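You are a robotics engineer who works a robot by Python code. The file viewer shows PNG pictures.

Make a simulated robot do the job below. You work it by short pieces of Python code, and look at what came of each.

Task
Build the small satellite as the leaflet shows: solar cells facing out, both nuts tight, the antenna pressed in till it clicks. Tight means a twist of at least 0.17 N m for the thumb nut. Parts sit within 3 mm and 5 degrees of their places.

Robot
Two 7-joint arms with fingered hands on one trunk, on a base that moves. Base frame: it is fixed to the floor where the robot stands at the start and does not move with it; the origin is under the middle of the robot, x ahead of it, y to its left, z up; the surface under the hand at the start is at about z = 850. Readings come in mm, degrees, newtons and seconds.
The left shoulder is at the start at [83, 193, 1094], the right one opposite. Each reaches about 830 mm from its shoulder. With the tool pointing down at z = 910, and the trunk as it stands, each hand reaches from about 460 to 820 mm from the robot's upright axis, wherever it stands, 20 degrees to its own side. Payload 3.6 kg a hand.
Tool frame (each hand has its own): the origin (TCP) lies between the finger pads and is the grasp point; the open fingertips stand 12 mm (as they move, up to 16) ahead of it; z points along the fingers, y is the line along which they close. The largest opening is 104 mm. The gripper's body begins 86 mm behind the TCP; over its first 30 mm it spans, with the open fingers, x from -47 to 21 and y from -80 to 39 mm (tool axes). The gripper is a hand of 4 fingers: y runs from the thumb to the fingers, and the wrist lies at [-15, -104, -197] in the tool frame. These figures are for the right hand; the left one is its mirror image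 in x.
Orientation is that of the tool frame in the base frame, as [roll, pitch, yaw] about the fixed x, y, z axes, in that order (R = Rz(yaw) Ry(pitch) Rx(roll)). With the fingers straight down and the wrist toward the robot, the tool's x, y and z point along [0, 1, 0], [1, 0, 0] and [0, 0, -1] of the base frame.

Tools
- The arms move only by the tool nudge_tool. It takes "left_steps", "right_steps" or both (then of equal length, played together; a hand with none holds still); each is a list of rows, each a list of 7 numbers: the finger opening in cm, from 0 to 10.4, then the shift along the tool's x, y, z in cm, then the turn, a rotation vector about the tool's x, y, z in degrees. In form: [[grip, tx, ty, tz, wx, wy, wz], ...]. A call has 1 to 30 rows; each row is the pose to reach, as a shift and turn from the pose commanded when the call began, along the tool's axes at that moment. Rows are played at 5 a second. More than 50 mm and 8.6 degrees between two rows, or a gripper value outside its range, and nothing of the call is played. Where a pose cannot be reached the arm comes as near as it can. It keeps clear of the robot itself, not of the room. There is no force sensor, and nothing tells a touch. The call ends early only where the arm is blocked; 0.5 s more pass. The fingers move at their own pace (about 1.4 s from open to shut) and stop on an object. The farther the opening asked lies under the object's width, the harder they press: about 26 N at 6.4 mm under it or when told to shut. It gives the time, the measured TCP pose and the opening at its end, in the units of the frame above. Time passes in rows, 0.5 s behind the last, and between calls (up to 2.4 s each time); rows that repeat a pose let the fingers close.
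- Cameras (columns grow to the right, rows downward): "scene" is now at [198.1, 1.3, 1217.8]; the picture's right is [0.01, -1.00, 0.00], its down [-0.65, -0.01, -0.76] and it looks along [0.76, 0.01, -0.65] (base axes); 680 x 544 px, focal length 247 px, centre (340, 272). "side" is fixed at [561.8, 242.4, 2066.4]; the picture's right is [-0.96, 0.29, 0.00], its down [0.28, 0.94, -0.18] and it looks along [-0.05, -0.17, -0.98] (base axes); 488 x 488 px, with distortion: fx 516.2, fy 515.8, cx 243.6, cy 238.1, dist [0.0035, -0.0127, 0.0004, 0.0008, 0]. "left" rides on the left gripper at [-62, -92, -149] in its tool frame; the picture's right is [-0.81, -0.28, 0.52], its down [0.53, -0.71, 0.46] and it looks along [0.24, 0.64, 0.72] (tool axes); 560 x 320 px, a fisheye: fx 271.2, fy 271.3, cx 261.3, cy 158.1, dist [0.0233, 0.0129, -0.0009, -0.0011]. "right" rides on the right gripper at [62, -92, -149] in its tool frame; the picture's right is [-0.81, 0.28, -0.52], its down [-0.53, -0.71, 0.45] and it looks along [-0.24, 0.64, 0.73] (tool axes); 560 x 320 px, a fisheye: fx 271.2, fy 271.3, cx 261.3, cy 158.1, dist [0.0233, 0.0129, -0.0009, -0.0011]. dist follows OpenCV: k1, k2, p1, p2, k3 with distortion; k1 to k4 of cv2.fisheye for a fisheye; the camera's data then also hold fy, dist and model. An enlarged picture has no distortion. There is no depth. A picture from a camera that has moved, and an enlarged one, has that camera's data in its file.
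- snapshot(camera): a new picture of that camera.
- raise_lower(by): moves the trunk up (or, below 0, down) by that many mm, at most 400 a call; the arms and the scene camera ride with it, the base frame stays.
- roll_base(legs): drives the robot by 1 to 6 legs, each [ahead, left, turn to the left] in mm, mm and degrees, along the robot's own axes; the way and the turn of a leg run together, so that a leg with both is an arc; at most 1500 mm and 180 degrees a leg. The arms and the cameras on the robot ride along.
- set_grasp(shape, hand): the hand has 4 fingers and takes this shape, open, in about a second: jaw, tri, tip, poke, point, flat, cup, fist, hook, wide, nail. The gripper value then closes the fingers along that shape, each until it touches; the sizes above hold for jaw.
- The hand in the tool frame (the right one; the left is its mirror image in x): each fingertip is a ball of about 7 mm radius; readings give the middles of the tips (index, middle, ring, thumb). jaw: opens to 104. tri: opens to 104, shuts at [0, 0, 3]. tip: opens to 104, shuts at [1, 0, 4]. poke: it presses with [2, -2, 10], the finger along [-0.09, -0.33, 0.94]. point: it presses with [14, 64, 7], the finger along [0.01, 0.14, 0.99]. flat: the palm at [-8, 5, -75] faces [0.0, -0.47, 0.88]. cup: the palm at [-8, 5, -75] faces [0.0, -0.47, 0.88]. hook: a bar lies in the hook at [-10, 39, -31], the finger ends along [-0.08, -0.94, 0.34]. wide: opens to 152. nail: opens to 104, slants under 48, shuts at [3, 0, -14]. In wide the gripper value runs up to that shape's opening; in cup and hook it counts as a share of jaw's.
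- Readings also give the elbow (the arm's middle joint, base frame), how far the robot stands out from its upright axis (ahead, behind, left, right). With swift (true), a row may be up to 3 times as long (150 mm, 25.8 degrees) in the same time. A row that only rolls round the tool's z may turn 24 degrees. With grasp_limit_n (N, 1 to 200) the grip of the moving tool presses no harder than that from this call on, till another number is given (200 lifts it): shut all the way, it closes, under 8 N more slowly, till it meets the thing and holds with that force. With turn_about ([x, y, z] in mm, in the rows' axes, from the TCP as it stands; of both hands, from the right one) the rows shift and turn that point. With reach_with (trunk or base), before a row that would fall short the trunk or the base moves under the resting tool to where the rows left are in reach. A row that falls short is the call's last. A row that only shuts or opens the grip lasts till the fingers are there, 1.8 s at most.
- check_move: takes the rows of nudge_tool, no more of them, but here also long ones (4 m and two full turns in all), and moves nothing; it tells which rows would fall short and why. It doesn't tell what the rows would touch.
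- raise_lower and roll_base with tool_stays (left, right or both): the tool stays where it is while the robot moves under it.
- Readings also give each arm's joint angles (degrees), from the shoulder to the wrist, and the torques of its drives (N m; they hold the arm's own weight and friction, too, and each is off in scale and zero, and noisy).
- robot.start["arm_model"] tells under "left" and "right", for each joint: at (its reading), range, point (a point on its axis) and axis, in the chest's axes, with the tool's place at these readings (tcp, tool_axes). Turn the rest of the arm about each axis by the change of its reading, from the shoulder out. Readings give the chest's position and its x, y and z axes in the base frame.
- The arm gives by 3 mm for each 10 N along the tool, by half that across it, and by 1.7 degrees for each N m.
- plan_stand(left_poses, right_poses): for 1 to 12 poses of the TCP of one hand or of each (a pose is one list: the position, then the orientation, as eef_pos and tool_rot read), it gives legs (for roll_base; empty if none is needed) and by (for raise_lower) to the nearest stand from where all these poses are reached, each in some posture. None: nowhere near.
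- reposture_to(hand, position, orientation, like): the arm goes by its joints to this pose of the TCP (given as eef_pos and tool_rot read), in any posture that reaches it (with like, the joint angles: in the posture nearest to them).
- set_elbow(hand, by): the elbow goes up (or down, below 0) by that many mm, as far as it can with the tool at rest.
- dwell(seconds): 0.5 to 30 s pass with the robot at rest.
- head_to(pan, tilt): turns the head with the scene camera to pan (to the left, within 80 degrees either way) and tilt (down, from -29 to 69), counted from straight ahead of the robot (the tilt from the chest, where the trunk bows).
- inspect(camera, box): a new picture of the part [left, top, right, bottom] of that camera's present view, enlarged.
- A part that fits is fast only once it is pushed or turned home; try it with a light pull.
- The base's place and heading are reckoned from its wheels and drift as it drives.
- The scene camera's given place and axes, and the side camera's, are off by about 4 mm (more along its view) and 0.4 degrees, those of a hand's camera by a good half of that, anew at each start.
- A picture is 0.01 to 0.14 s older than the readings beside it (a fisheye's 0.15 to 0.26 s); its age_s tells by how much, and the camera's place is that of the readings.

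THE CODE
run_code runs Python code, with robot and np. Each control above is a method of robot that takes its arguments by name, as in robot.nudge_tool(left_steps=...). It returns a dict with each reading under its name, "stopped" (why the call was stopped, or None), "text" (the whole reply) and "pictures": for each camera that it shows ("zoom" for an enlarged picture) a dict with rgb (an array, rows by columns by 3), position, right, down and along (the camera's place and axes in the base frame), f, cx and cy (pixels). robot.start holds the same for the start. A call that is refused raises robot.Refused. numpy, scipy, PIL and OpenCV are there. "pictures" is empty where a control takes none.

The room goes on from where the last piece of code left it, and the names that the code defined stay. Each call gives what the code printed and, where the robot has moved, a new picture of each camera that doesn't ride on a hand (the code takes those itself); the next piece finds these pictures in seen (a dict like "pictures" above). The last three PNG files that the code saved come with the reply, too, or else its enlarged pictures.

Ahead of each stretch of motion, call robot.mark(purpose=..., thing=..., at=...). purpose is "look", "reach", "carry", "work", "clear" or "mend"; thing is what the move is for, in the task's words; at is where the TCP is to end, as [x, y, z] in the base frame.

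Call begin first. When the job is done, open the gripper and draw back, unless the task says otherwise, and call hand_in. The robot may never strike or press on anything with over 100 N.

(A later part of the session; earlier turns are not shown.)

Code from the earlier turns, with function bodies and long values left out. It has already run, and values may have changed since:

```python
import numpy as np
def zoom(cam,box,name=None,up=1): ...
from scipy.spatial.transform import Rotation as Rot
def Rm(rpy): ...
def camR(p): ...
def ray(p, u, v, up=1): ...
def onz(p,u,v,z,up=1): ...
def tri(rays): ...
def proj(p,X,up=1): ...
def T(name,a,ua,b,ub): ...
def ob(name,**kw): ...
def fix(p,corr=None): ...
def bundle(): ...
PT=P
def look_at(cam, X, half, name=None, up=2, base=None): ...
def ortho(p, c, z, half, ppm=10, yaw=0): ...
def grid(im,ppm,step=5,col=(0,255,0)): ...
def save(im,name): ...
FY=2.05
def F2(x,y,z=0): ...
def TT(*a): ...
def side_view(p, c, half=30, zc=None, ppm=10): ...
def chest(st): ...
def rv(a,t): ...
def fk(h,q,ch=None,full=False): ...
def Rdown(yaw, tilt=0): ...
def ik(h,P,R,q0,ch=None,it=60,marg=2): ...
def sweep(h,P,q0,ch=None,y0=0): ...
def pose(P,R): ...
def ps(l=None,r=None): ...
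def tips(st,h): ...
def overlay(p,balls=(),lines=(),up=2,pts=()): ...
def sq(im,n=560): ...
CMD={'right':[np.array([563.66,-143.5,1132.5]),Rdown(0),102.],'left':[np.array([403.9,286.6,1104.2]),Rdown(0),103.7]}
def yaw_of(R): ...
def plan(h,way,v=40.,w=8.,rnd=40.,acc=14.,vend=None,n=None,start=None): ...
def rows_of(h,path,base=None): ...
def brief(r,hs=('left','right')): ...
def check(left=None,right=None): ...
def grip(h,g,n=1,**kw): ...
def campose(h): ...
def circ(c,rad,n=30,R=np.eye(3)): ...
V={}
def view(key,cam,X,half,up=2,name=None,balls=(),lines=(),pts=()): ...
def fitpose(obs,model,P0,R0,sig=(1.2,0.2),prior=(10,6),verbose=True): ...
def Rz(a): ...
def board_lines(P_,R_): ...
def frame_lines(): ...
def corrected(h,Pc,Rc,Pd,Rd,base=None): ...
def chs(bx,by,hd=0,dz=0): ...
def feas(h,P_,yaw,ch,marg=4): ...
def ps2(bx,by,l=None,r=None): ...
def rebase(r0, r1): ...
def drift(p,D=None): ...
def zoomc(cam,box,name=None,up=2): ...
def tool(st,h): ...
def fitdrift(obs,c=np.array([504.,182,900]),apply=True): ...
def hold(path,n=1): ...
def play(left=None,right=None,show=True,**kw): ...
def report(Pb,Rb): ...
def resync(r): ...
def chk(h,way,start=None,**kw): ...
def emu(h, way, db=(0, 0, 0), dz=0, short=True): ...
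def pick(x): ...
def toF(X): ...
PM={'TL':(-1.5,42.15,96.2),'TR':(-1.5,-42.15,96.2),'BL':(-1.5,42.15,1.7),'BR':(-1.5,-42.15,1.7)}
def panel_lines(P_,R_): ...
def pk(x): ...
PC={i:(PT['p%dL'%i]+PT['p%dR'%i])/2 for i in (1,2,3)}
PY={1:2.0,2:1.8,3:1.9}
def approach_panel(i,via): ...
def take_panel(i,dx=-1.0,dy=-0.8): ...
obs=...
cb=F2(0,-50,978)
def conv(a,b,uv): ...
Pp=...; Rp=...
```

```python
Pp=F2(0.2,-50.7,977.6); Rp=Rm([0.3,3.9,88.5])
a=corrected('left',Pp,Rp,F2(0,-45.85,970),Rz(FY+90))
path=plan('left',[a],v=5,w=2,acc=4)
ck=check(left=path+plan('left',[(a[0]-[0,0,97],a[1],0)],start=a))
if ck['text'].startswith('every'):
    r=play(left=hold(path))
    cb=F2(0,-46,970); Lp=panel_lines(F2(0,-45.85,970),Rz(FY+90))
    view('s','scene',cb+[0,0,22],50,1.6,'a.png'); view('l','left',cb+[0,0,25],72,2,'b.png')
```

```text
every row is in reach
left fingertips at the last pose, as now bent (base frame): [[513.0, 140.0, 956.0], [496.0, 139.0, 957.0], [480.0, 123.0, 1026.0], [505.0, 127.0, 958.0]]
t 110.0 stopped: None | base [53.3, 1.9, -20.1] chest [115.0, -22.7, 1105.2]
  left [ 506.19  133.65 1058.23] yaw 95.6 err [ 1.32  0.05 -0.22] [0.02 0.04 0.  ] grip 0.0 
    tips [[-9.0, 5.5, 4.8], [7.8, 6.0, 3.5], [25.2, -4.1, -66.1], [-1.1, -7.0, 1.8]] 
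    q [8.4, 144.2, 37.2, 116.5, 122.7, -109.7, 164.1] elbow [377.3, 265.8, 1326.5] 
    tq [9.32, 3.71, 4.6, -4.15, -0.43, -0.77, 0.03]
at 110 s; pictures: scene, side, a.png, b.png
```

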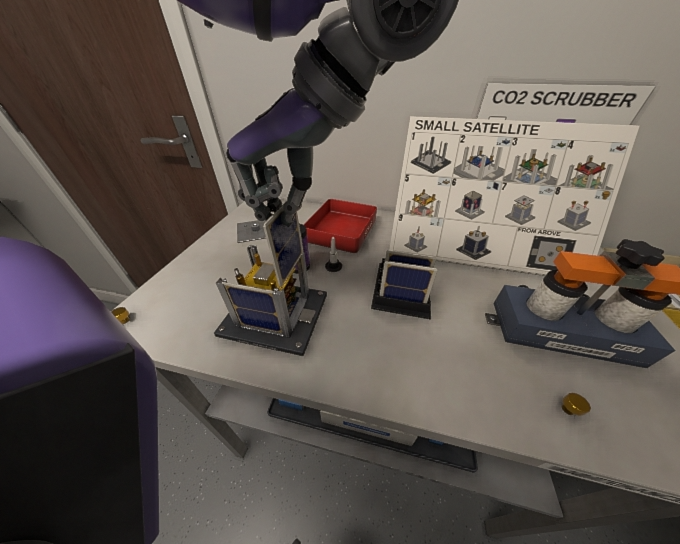

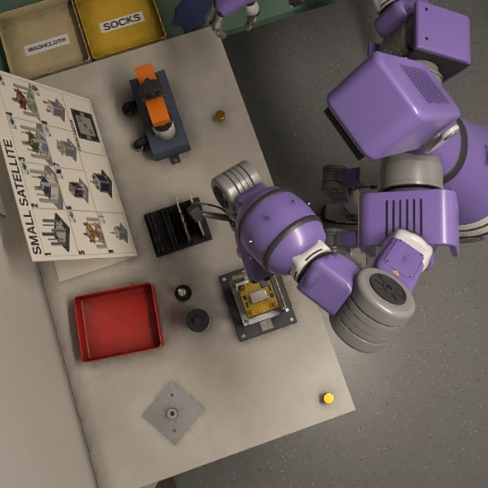

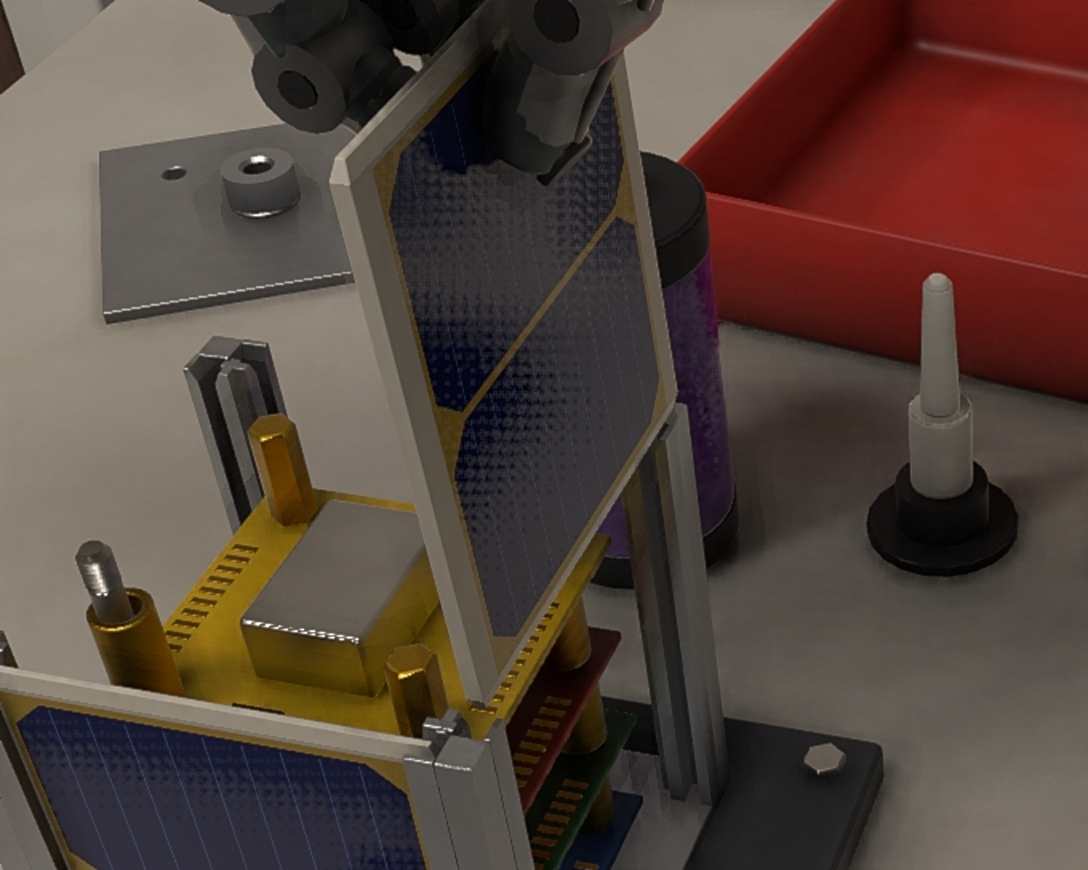

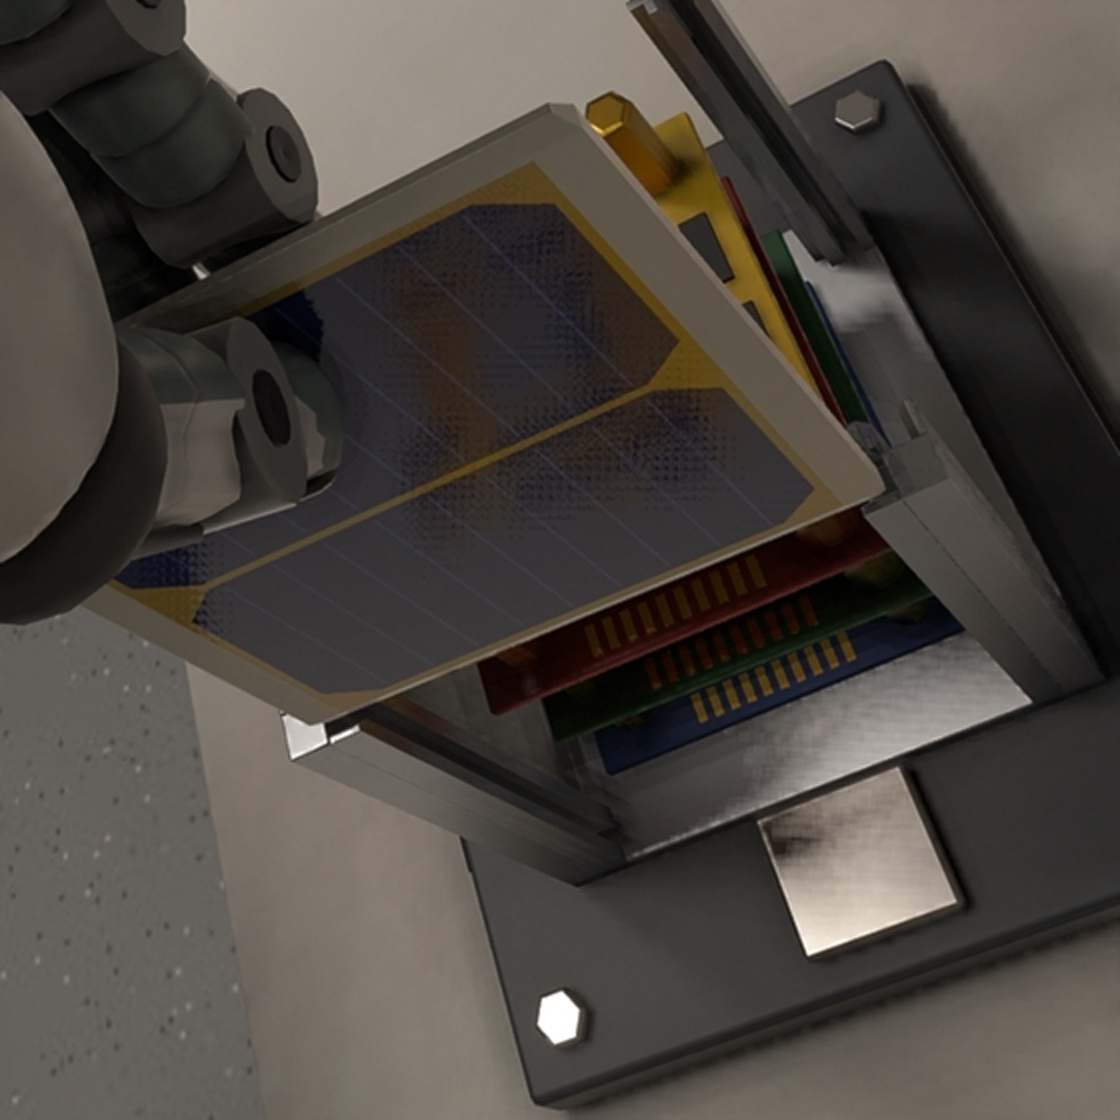

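```python
obs={'s':{'railNR':(463,753),'railFL':(220,348),'rodNL':(92,548),'boltFR':(824,758),'antTip':(937,279),'lidB':(257,165),'TL':(349,182),'BL':(484,702),'gBL':(501,670),'gBR':(668,402),'BR':(677,401),'aL':(464,414),'aR':(617,213),'gTL':(374,171)},
'l':{'railFR':(915,462),'railNR':(305,735),'boltNR':(559,1017),'boltFL':(857,110),'TR':(569,122),'gTR':(534,161),'BR':(884,491),'gBR':(841,506),'BL':(311,724),'aR':(650,387),'aL':(207,587)}}
for ks in (['s'],['l'],['s','l']):
    Pp,Rp=fitpose({k:obs[k] for k in ks},PM,F2(0,-46,970),Rz(FY+90),sig=(2,0.25),verbose=True); print(ks,toF(Pp),'ends',toF(Pp+Rp@[0,42,0]),toF(Pp+Rp@[0,-42,0]))
```

```text
pose [508.34 133.86 967.74] rpy [-0.04  1.92 90.76] sd [1.06 0.66 0.97 0.27 0.23 0.24] rms px 1.73
  view s shift(world) [-0.14 -0.37 -1.17] rot [ 0.07 -0.07 -0.03]
  big: []
['s'] [  2.58 -47.92 967.74] ends [-39.41 -46.97 967.71] [ 44.57 -48.86 967.77]
pose [505.88 132.68 969.37] rpy [-0.37  1.94 90.7 ] sd [0.4  0.63 1.63 0.35 0.21 0.27] rms px 2.70
  view l shift(world) [2.47 0.92 0.22] rot [ 0.26 -0.08 -0.1 ]
  big: [('l', 'railNR', array([ 0.2, -5. ])), ('l', 'TR', array([3.1, 1.9])), ('l', 'BL', array([3.5, 1.1])), ('l', 'aL', array([-3.6, -0.9]))]
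['l'] [  0.07 -49.01 969.37] ends [-41.91 -48.02 969.1 ] [ 42.06 -49.99 969.64]
pose [506.06 132.54 969.88] rpy [-0.25  1.75 90.8 ] sd [0.23 0.24 0.34 0.17 0.14 0.15] rms px 2.47
  view s shift(world) [-0.74 -0.6  -0.47] rot [ 0.06 -0.05 -0.06]
  view l shift(world) [2.95 0.86 0.1 ] rot [ 0.25 -0.17 -0.1 ]
  big: [('s', 'gBL', array([-2.5,  2.5])), ('s', 'BR', array([ 0.3, -4.5])), ('l', 'railNR', array([-0.1, -5. ])), ('l', 'TR', array([3.8, 1.8])), ('l', 'aL', array([-4.7, -0.3]))]
['s', 'l'] [  0.25 -49.15 969.88] ends [-41.74 -48.24 969.7 ] [ 42.24 -50.06 970.06]
at 110 s; pictures: none, as the robot has not moved
```

```python
a=corrected('left',Pp,Rp,F2(0,-45.4,968),Rz(FY+90)); b=(a[0]-[0,0,16],a[1],0)
path=[a,a]+plan('left',[b],v=5,acc=4,start=a)
ck=check(left=path+plan('left',[(b[0]-[0,0,79],a[1],0)],start=b))
if ck['text'].startswith('every'):
    r=play(left=hold(path))
    cb=F2(0,-46,970); Lp=panel_lines(F2(0,-45.85,952),Rz(FY+90))
    a_=view('s','scene',cb+[0,0,15],50,1.6,lines=Lp); b_=view('l','left',cb+[0,0,15],80,2,lines=Lp)
    save(np.hstack([sq(a_,750),sq(b_,750)]),'a.png')
```

```text
left hand would fall short: row 12 (row 12: joint 2, 7 at its end (1 is at the shoulder); short by 8.0 mm and 0.0 degrees; another posture of the arm reaches the last pose; with reach_with the robot looks for a place from which the rows are in reach)
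left fingertips at the last pose, as now bent (base frame): [[513.0, 141.0, 956.0], [496.0, 140.0, 957.0], [480.0, 121.0, 1026.0], [505.0, 128.0, 958.0]]
at 110 s; pictures: scene, side
```

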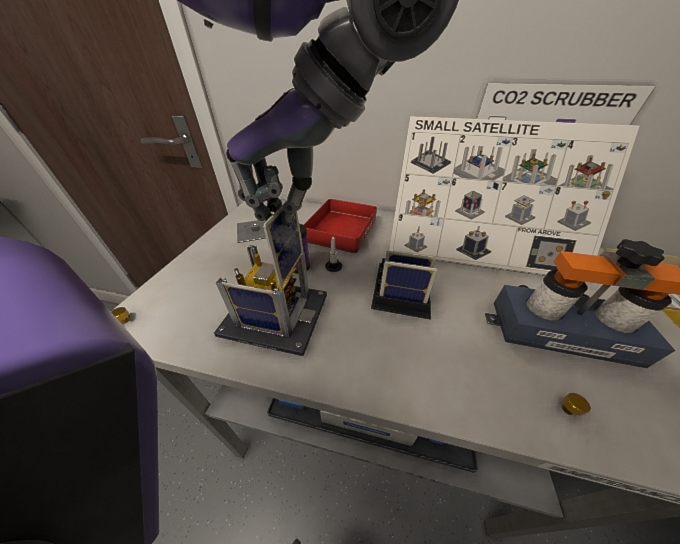

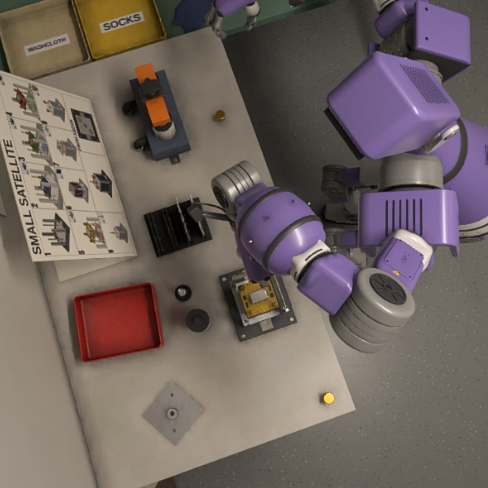

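```python
r=play(left=hold(path))
cb=F2(0,-46,970); Lp=panel_lines(F2(0,-45.85,952),Rz(FY+90))
a_=view('s','scene',cb+[0,0,15],50,1.6,lines=Lp); b_=view('l','left',cb+[0,0,15],80,2,lines=Lp)
save(np.hstack([sq(a_,750),sq(b_,750)]),'a.png')
```

```text
t 111.9 stopped: None | base [53.3, 1.8, -20.1] chest [115.0, -22.7, 1105.2]
  left [ 504.69  133.85 1040.63] yaw 97.0 err [-0.26 -0.78  0.06] [0.04 0.25 0.17] grip 0.0 
    tips [[-9.0, 5.5, 4.8], [9.7, 6.6, 4.6], [25.2, -4.1, -66.1], [-0.1, -7.6, 3.1]] 
    q [6.2, 145.5, 35.8, 117.3, 122.6, -108.0, 166.6] elbow [388.3, 257.1, 1321.4] 
    tq [9.65, 3.45, 4.5, -3.35, -0.41, -0.82, 0.08]
at 112 s; pictures: scene, side, a.png
```

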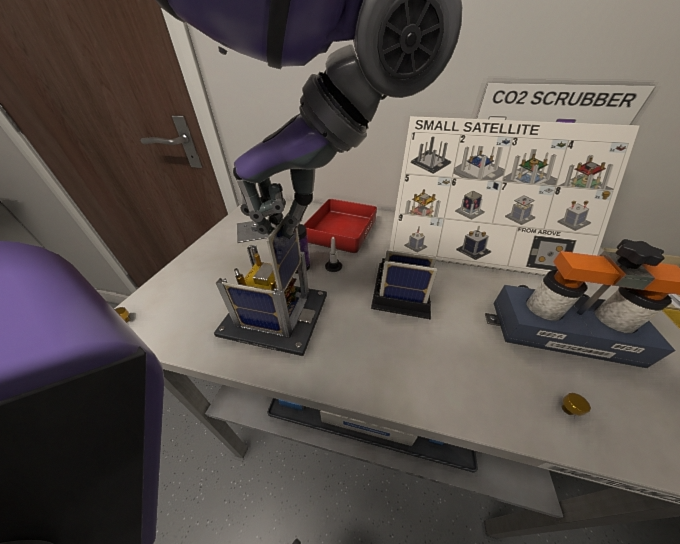

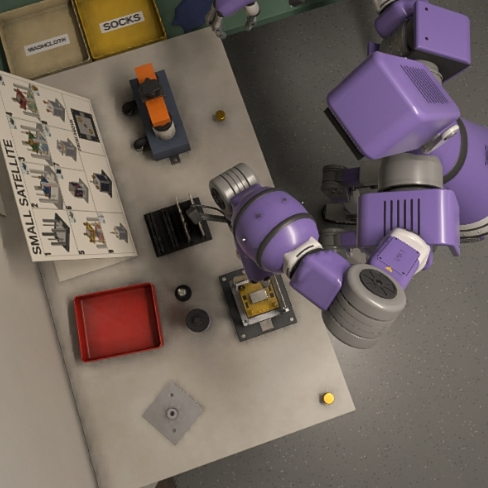

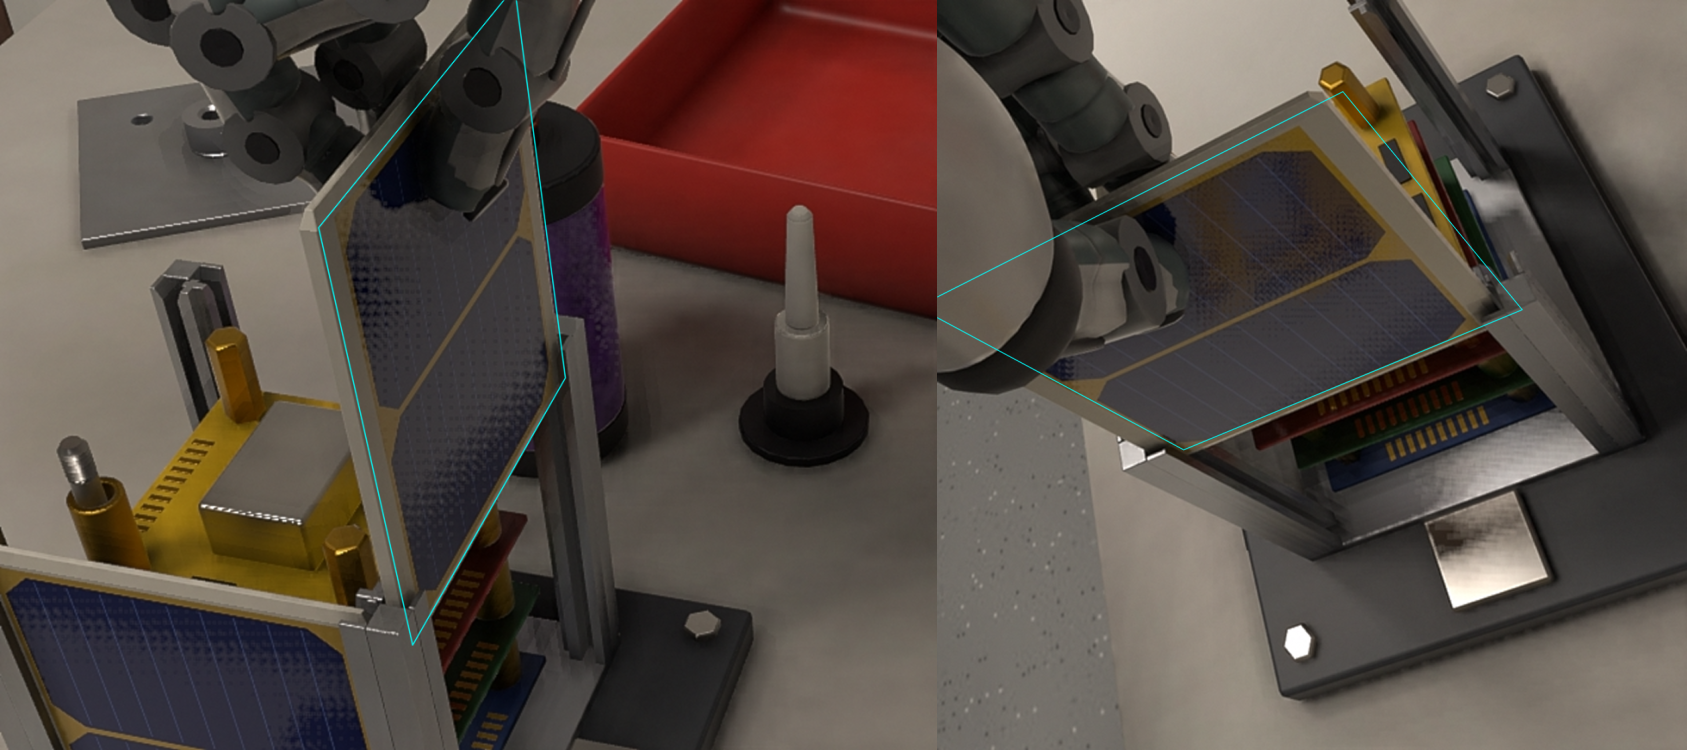

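```python
P0,R0_,g=CMD['left']
R1=Rz(-2.5)@R0_
path=plan('left',[(P0+[0.3,-0.5,-79],R1,0)],v=14,acc=5)
e=path[-1]
p2=[(e[0],R1,13)]+plan('left',[(e[0]+[0,0,68],R1,13),([565,40,1030],Rdown(40),16),([PC[2][0],PC[2][1],1015],Rdown(PY[2]),16),([PC[2][0],PC[2][1],980],Rdown(PY[2]),16)],start=(e[0],R1,13))
ck=check(left=path+p2)
if ck['text'].startswith('every'):
    r=play(left=path)
    view('s0','scene',F2(0,-46,950),45,1.0,'c.png')
    robot.mark(purpose='clear',thing='solar panel for the right face',at=[505,134,1030])
    r=play(left=p2[:1],show=False)
    robot.mark(purpose='reach',thing='solar panel for the left face',at=[615,-40,944])
    r=play(left=hold(p2[1:]))
    B=[(t,7) for t in tips(r,'left')]
    Ls=[[PT['p%dL'%i],PT['p%dR'%i]] for i in (1,2)]
    view('l','left',PC[2]+[-10,0,0],100,1.3,'a.png',balls=B,lines=Ls)
    view('s','scene',F2(0,-20,930),55,1.3,'b.png',lines=panel_lines(F2(0,-45.85,863.6),Rz(FY+90)))
```

```text
every row is in reach
left fingertips at the last pose, as now bent (base frame): [[621.0, -48.0, 974.0], [621.0, -30.0, 975.0], [611.0, -15.0, 1045.0], [609.0, -40.0, 976.0]]
t 113.9 stopped: None | base [53.3, 1.8, -20.1] chest [114.9, -22.7, 1105.7]
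  left [506.19 133.15 962.33] yaw 94.7 err [ 0.94 -0.98  0.76] [-0.22 -0.18  0.27] grip 0.0 
    tips [[-9.0, 5.5, 4.8], [9.7, 6.6, 4.6], [25.2, -4.1, -66.1], [-0.1, -7.6, 3.1]] 
    q [-2.3, 146.5, 32.4, 123.3, 115.6, -96.7, 172.9] elbow [418.5, 241.2, 1304.4] 
    tq [11.28, 2.93, 4.57, -2.21, -0.25, -0.71, 0.09]
t 119.3 stopped: None | base [53.3, 1.9, -20.1] chest [115.2, -22.3, 1105.1]
  left [615.57 -39.16 978.93] yaw 2.0 err [-0.16  0.39 -1.07] [0.1  0.1  0.19] grip 15.9 
    tips [[-9.3, 14.3, 4.2], [7.5, 14.7, 4.1], [24.9, -6.2, -56.2], [-0.6, -16.0, 2.5]] 
    q [-18.4, 140.6, 58.2, 115.4, 76.6, -75.4, 96.8] elbow [456.8, 246.6, 1243.4] 
    tq [12.82, 2.66, 7.26, -1.98, -1.0, -0.01, 0.08]
at 119 s; pictures: scene, side, c.png, a.png, b.png
```

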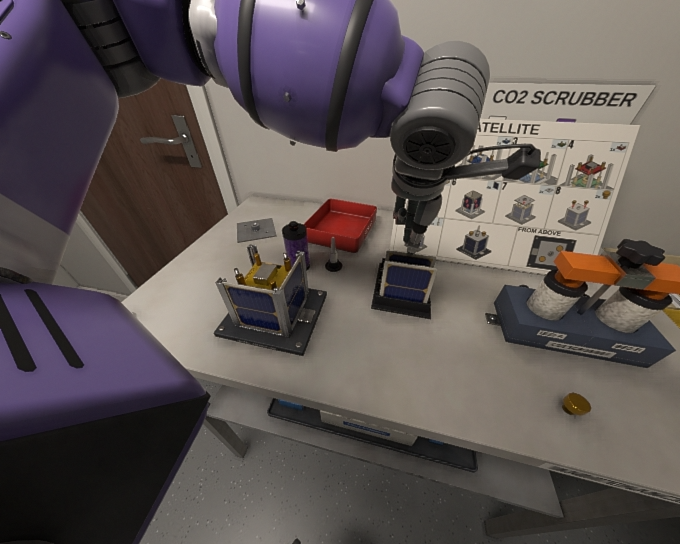

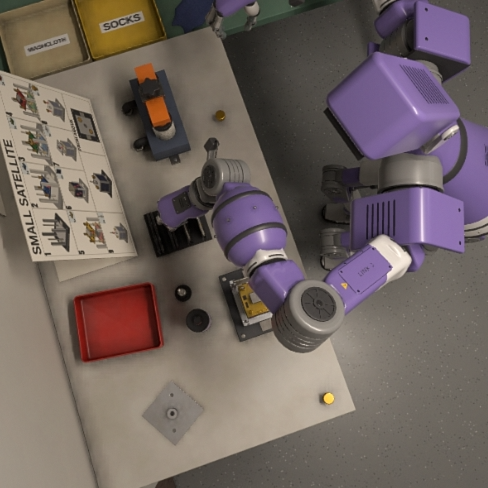

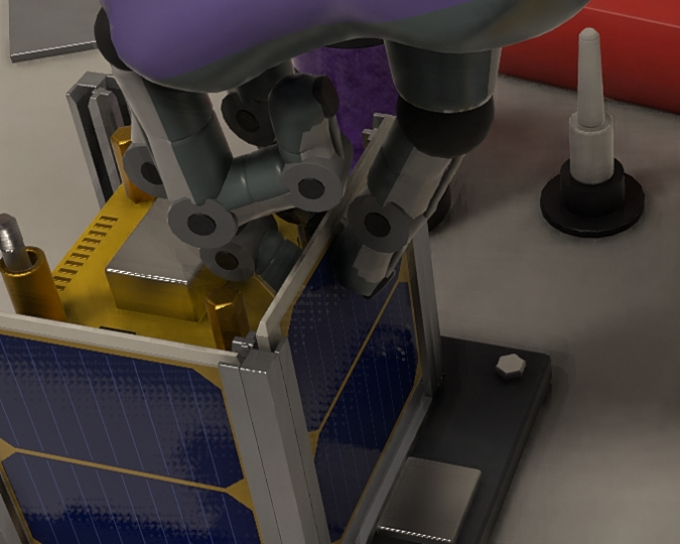

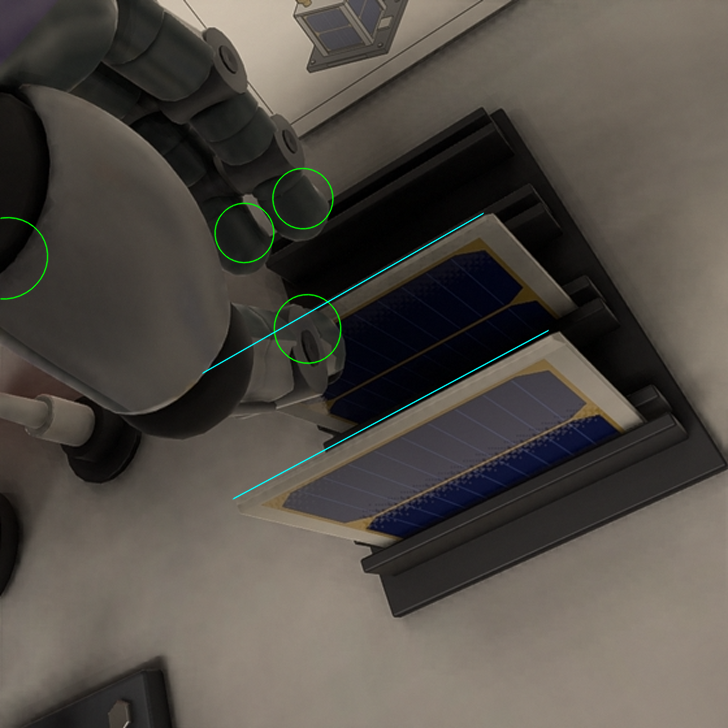

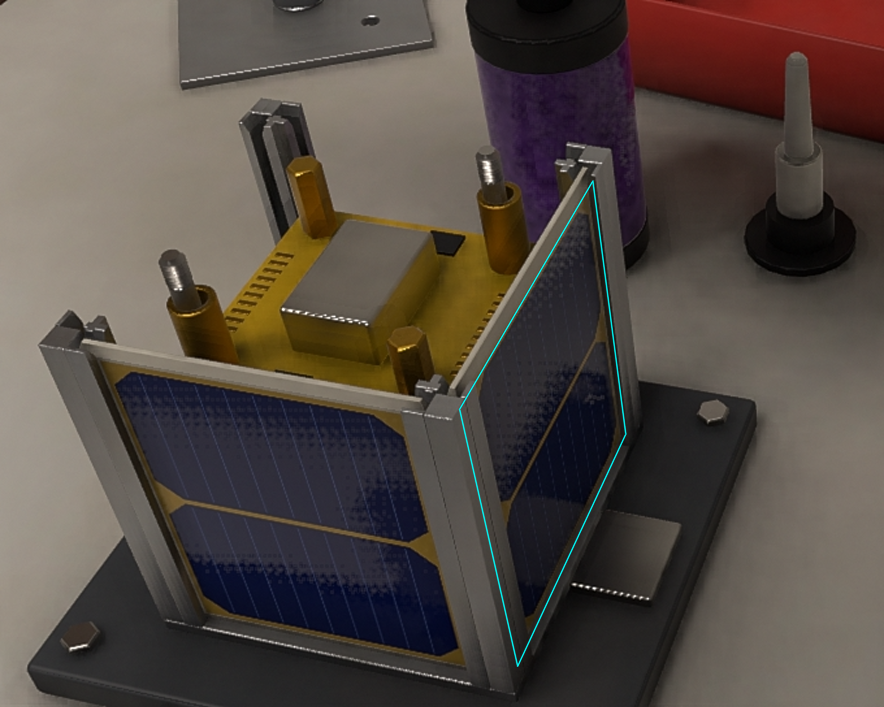

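```python
c=PC[2]
play(left=plan('left',[([c[0]-0.7,c[1]-0.8,945],Rdown(PY[2]),12)],v=15,acc=8),show=False)
r=grip('left',0,grasp_limit_n=12)
robot.mark(purpose='carry',thing='solar panel for the left face',at=[502,227,962])
P0,R0_,g=CMD['left']
r=play(left=hold(plan('left',[(P0+[0,0,36],R0_,0)],v=8,acc=4)))
Lp=panel_lines(np.r_[PC[2][:2],854+36],Rz(PY[2]))
view('l','left',PC[2]+[0,0,10],100,1.4,'a.png',lines=Lp)
tgt=F2(0,45.85)
path=plan('left',[(P0+[0,0,132],R0_,0),([565,120,1088],Rdown(-50),0),([tgt[0],tgt[1],1086],Rdown(FY-90),0),([tgt[0],tgt[1],1065],Rdown(FY-90),0)],rnd=45,v=35,acc=10)
ck=check(left=path+plan('left',[([tgt[0],tgt[1],958],Rdown(FY-90),0)],start=path[-1]))
```

```text
t 121.9 stopped: None | base [53.3, 1.9, -20.1] chest [114.2, -22.8, 1107.7]
  left [615.87 -39.46 943.83] yaw 2.0 err [ 0.84  0.89 -1.17] [ 0.   -0.    0.19] grip 0.1 
    tips [[-8.5, 6.5, 4.2], [7.7, 5.3, 3.4], [25.0, -6.5, -59.8], [-1.1, -7.0, 1.4]] 
    q [-23.7, 140.3, 57.9, 116.7, 70.8, -74.5, 100.4] elbow [467.8, 245.0, 1222.7] 
    tq [13.78, 1.83, 7.27, -1.94, -0.84, -0.11, 0.09]
t 124.0 stopped: None | base [53.3, 1.9, -20.1] chest [114.2, -22.8, 1107.7]
  left [616.17 -41.46 979.63] yaw 2.0 err [ 1.14 -1.11 -1.37] [ 0.   -0.    0.19] grip 0.1 
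    tips [[-8.8, 5.8, 3.4], [9.1, 4.9, 4.0], [24.9, -4.6, -65.9], [0.1, -7.3, 3.1]] 
    q [-19.7, 140.2, 59.6, 115.1, 76.0, -76.3, 96.5] elbow [456.1, 248.6, 1241.2] 
    tq [12.66, 2.25, 7.04, -2.29, -1.04, 0.04, 0.06]
every row is in reach
left fingertips at the last pose, as now bent (base frame): [[493.0, 221.0, 954.0], [511.0, 223.0, 953.0], [526.0, 233.0, 1023.0], [501.0, 234.0, 954.0]]
at 124 s; pictures: scene, side, a.png
```

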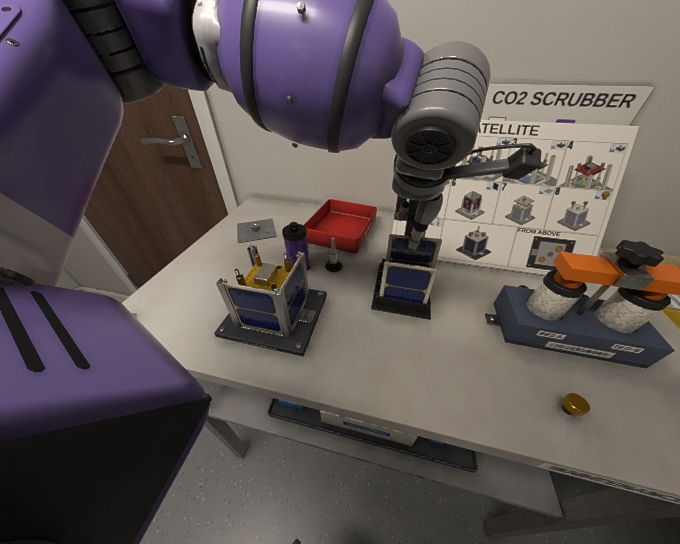

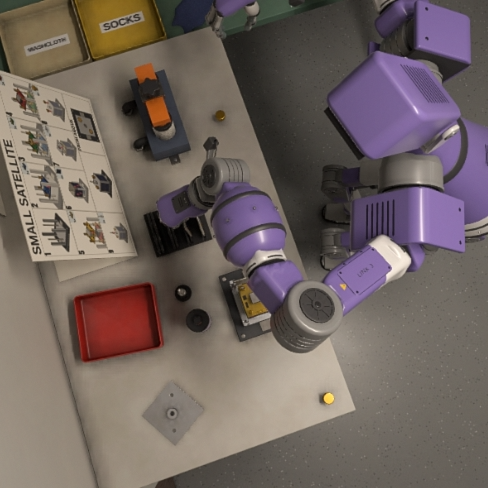

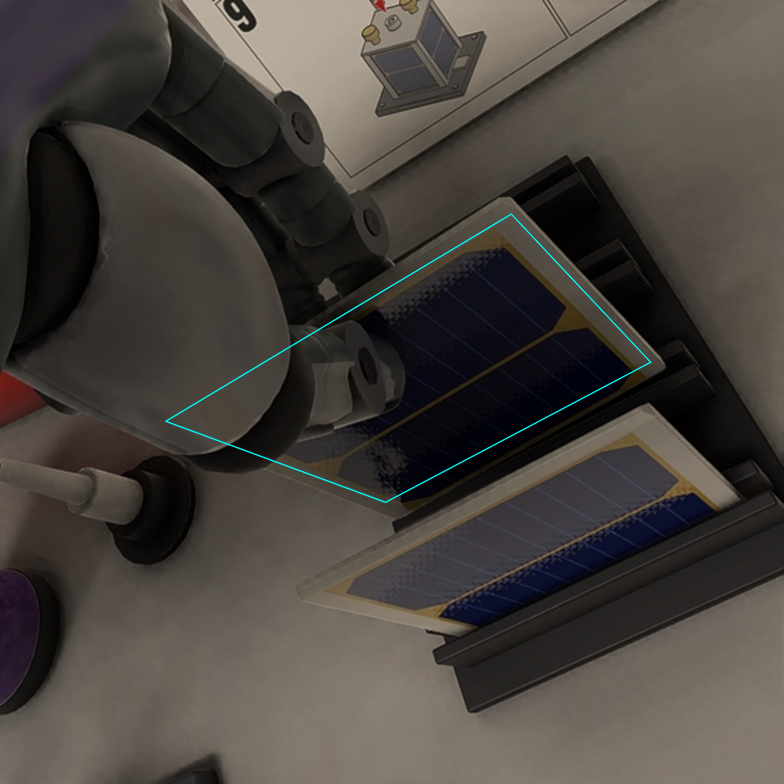

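```python
tgt=F2(0,45.85+0.8); Rt=Rdown(FY-90+1.5,-5.5)
path=plan('left',[(P0+[0,0,132],R0_,0),([565,120,1088],Rdown(-50,-3),0),([tgt[0],tgt[1],1086],Rt,0),([tgt[0],tgt[1],1063],Rt,0)],rnd=45,v=35,acc=10)
ck=check(left=path+plan('left',[([tgt[0],tgt[1],958],Rt,0)],start=path[-1]))
if ck['text'].startswith('every'):
    r=play(left=hold(path))
    c=F2(0,46,1000)
    view('l','left',c,90,2,'a.png'); view('s','scene',c,52,1.6,'b.png');
```

```text
every row is in reach
left fingertips at the last pose, as now bent (base frame): [[493.0, 221.0, 955.0], [511.0, 223.0, 954.0], [526.0, 241.0, 1022.0], [501.0, 235.0, 954.0]]
t 128.5 stopped: None | base [53.3, 1.8, -20.1] chest [115.0, -22.3, 1104.5]
  left [ 501.9   229.35 1061.83] yaw -86.0 err [-0.48  1.08 -1.17] [0.18 0.31 0.44] grip 0.1 
    tips [[-9.0, 5.5, 3.4], [9.1, 4.9, 4.0], [24.4, -4.1, -66.2], [0.1, -7.3, 3.1]] 
    q [-3.2, 81.0, 73.4, 108.0, 128.2, -97.8, -40.4] elbow [300.7, 447.1, 1073.1] 
    tq [4.83, 10.45, 6.21, 1.02, 0.74, 0.71, 0.04]
at 129 s; pictures: scene, side, a.png, b.png
```

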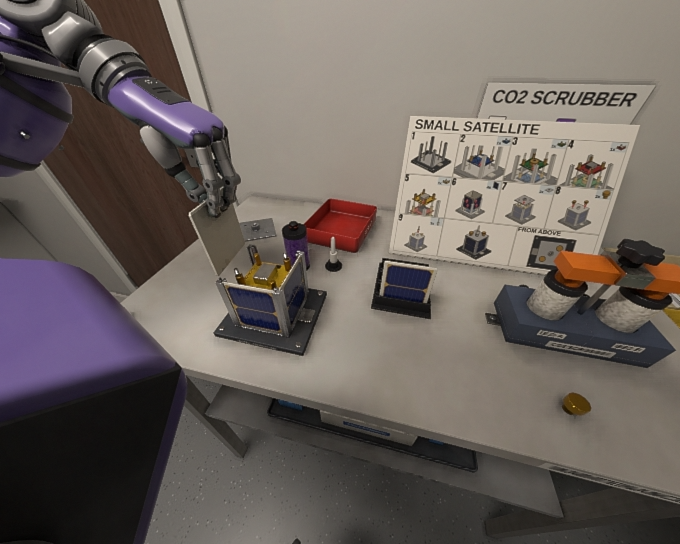

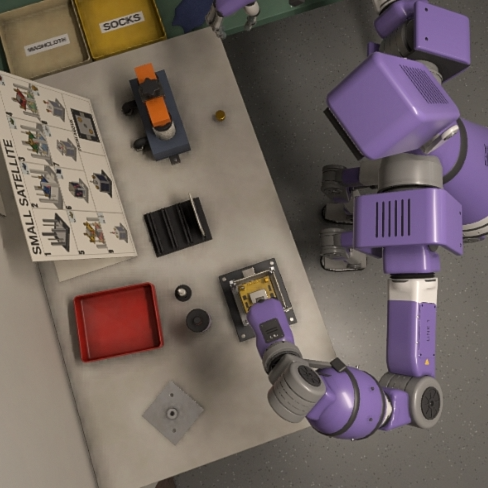

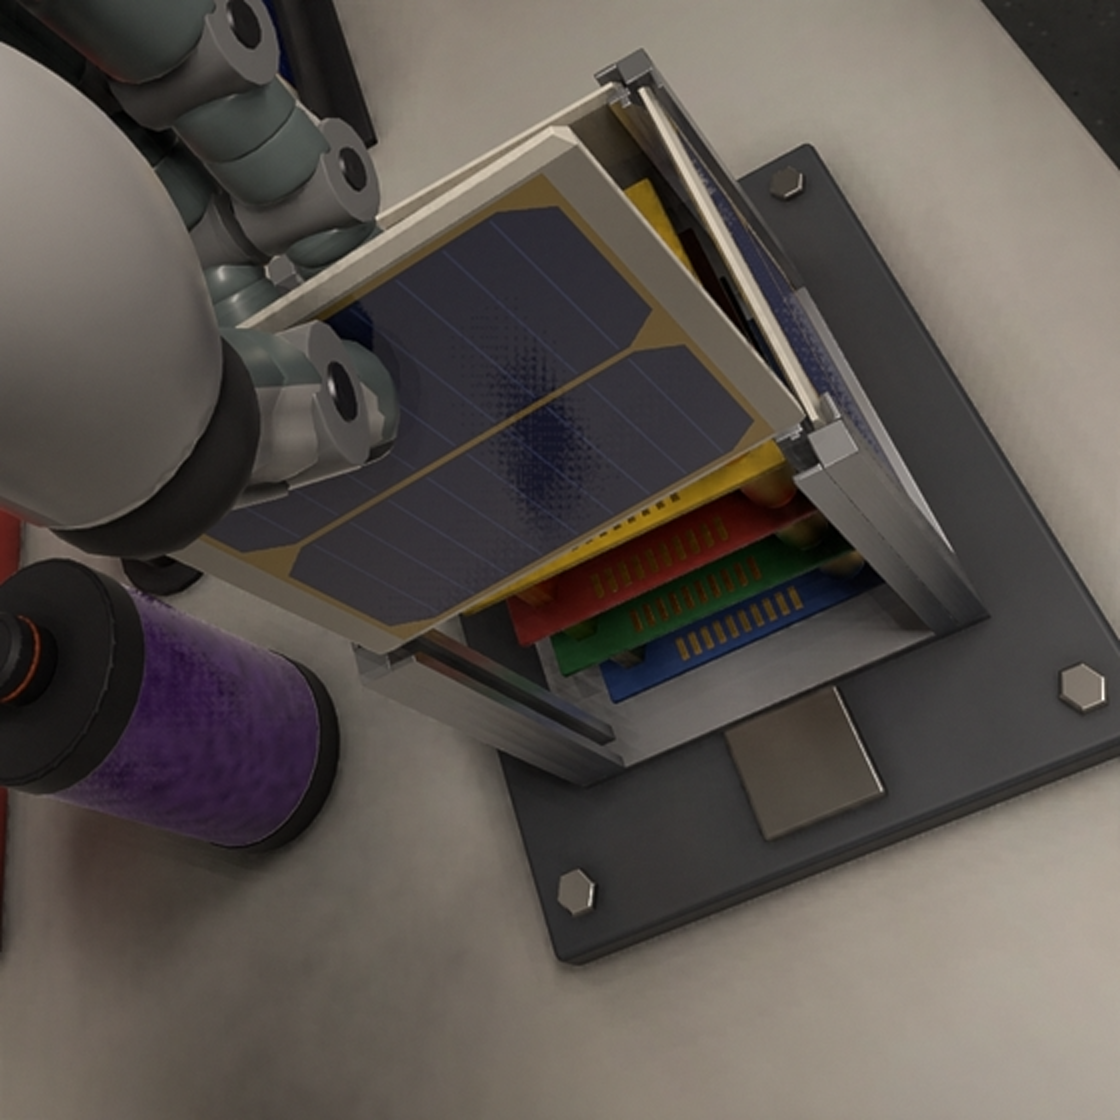

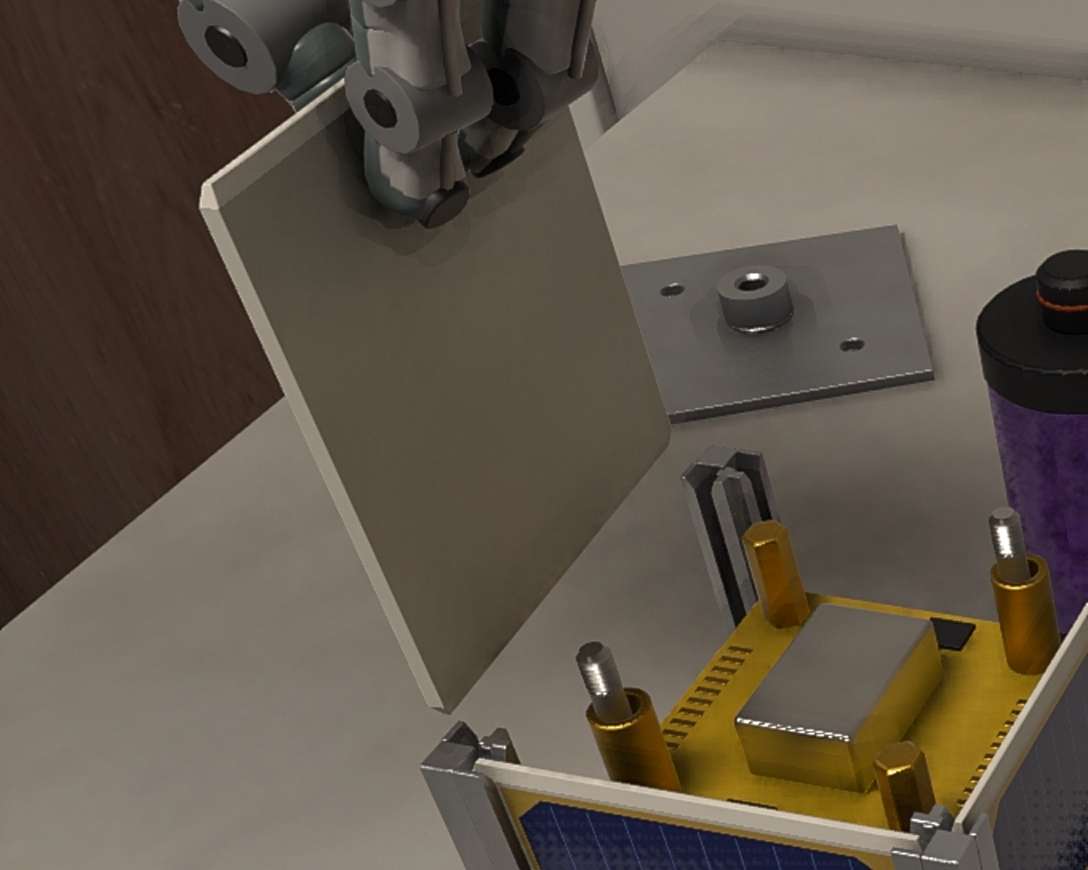

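```python
PM.update({'bTL':(1.5,42.15,96.2),'bTR':(1.5,-42.15,96.2),'bBL':(1.5,42.15,1.7),'bBR':(1.5,-42.15,1.7)})
obs={'s':{'railNL':(450,756),'railFL':(714,457),'rodNL':(591,651),'rodFR':(1002,514),'railNR':(950,849),'lidB':(753,281),'bTR':(218,205),'TR':(201,208),'bBR':(445,709),'BR':(428,704),'bBL':(669,441)},
'l':{'railNL':(832,441),'railNR':(634,66),'railFL':(374,668),'boltNL':(1083,686),'boltFL':(576,891),'boltNR':(787,181),'TR':(571,143),'gTR':(545,174),'BR':(803,417),'gBR':(776,434),'BL':(380,652),'gBL':(401,638),'aR':(631,347),'aL':(301,545)}}
for ks in (['s'],['l'],['s','l']):
    Pp,Rp=fitpose({k:obs[k] for k in ks},PM,F2(0,46,974),Rz(FY-90),sig=(2,0.25),verbose=True); print(ks,toF(Pp),'ends',toF(Pp+Rp@[0,42,0]),toF(Pp+Rp@[0,-42,0]))
```

```text
pose [501.8  233.39 969.38] rpy [ -1.01  -1.7  -84.21] sd [1.68 1.54 1.51 0.37 0.25 0.33] rms px 2.20
  view s shift(world) [-0.24 -1.04  0.19] rot [-0.04 -0.1  -0.04]
  big: [('s', 'railNL', array([-3.1,  2. ]))]
['s'] [ -0.4   51.79 969.38] ends [ 41.51  54.5  968.64] [-42.3   49.07 970.13]
pose [498.84 228.77 974.91] rpy [  0.25  -0.72 -84.43] sd [0.4  0.55 1.07 0.31 0.2  0.25] rms px 2.46
  view l shift(world) [-1.71  3.49  1.1 ] rot [-0.14  0.1  -0.  ]
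  big: [('l', 'railFL', array([-0.6, -6.1])), ('l', 'gBR', array([-1.8, -3.1]))]
['l'] [ -3.52  47.28 974.91] ends [ 38.4   49.86 975.09] [-45.44  44.7  974.73]
pose [498.58 228.99 974.33] rpy [  0.23  -0.53 -84.46] sd [0.3  0.27 0.39 0.22 0.18 0.24] rms px 3.53
  view s shift(world) [-0.22 -1.29  0.65] rot [-0.08 -0.09 -0.01]
  view l shift(world) [-2.31  3.94  0.72] rot [-0.12 -0.02 -0.  ]
  big: [('s', 'railNL', array([-3.9,  3. ])), ('s', 'TR', array([-1.6, -3.8])), ('s', 'bBL', array([  2.9, -11.1])), ('l', 'railFL', array([-1.8, -6.9])), ('l', 'BL', array([4.8, 0.2]))]
['s', 'l'] [ -3.77  47.51 974.33] ends [ 38.15  50.07 974.5 ] [-45.69  44.95 974.16]
at 129 s; pictures: none, as the robot has not moved
```

```python
a=corrected('left',Pp,Rp,F2(0,45.85,969),Rz(FY-90))
r=play(left=hold(plan('left',[a],v=5,w=2,acc=4)))
c=F2(0,46,985)
view('l','left',c,72,2,'a.png'); view('s','scene',c,45,1.6,'b.png');
```

```text
t 129.6 stopped: None | base [53.3, 1.9, -20.1] chest [115.0, -22.2, 1104.5]
  left [ 506.8   226.55 1057.73] yaw -89.6 err [0.25 0.84 0.09] [-0.12  0.15  0.34] grip 0.1 
    tips [[-9.0, 5.5, 3.4], [9.1, 4.9, 4.0], [24.4, -4.1, -66.2], [0.1, -7.3, 3.1]] 
    q [-3.8, 82.6, 71.5, 106.2, 129.4, -97.8, -44.5] elbow [306.5, 445.6, 1077.4] 
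    tq [4.66, 10.44, 6.78, 0.55, 0.68, 0.69, 0.06]
at 130 s; pictures: scene, side, a.png, b.png
```

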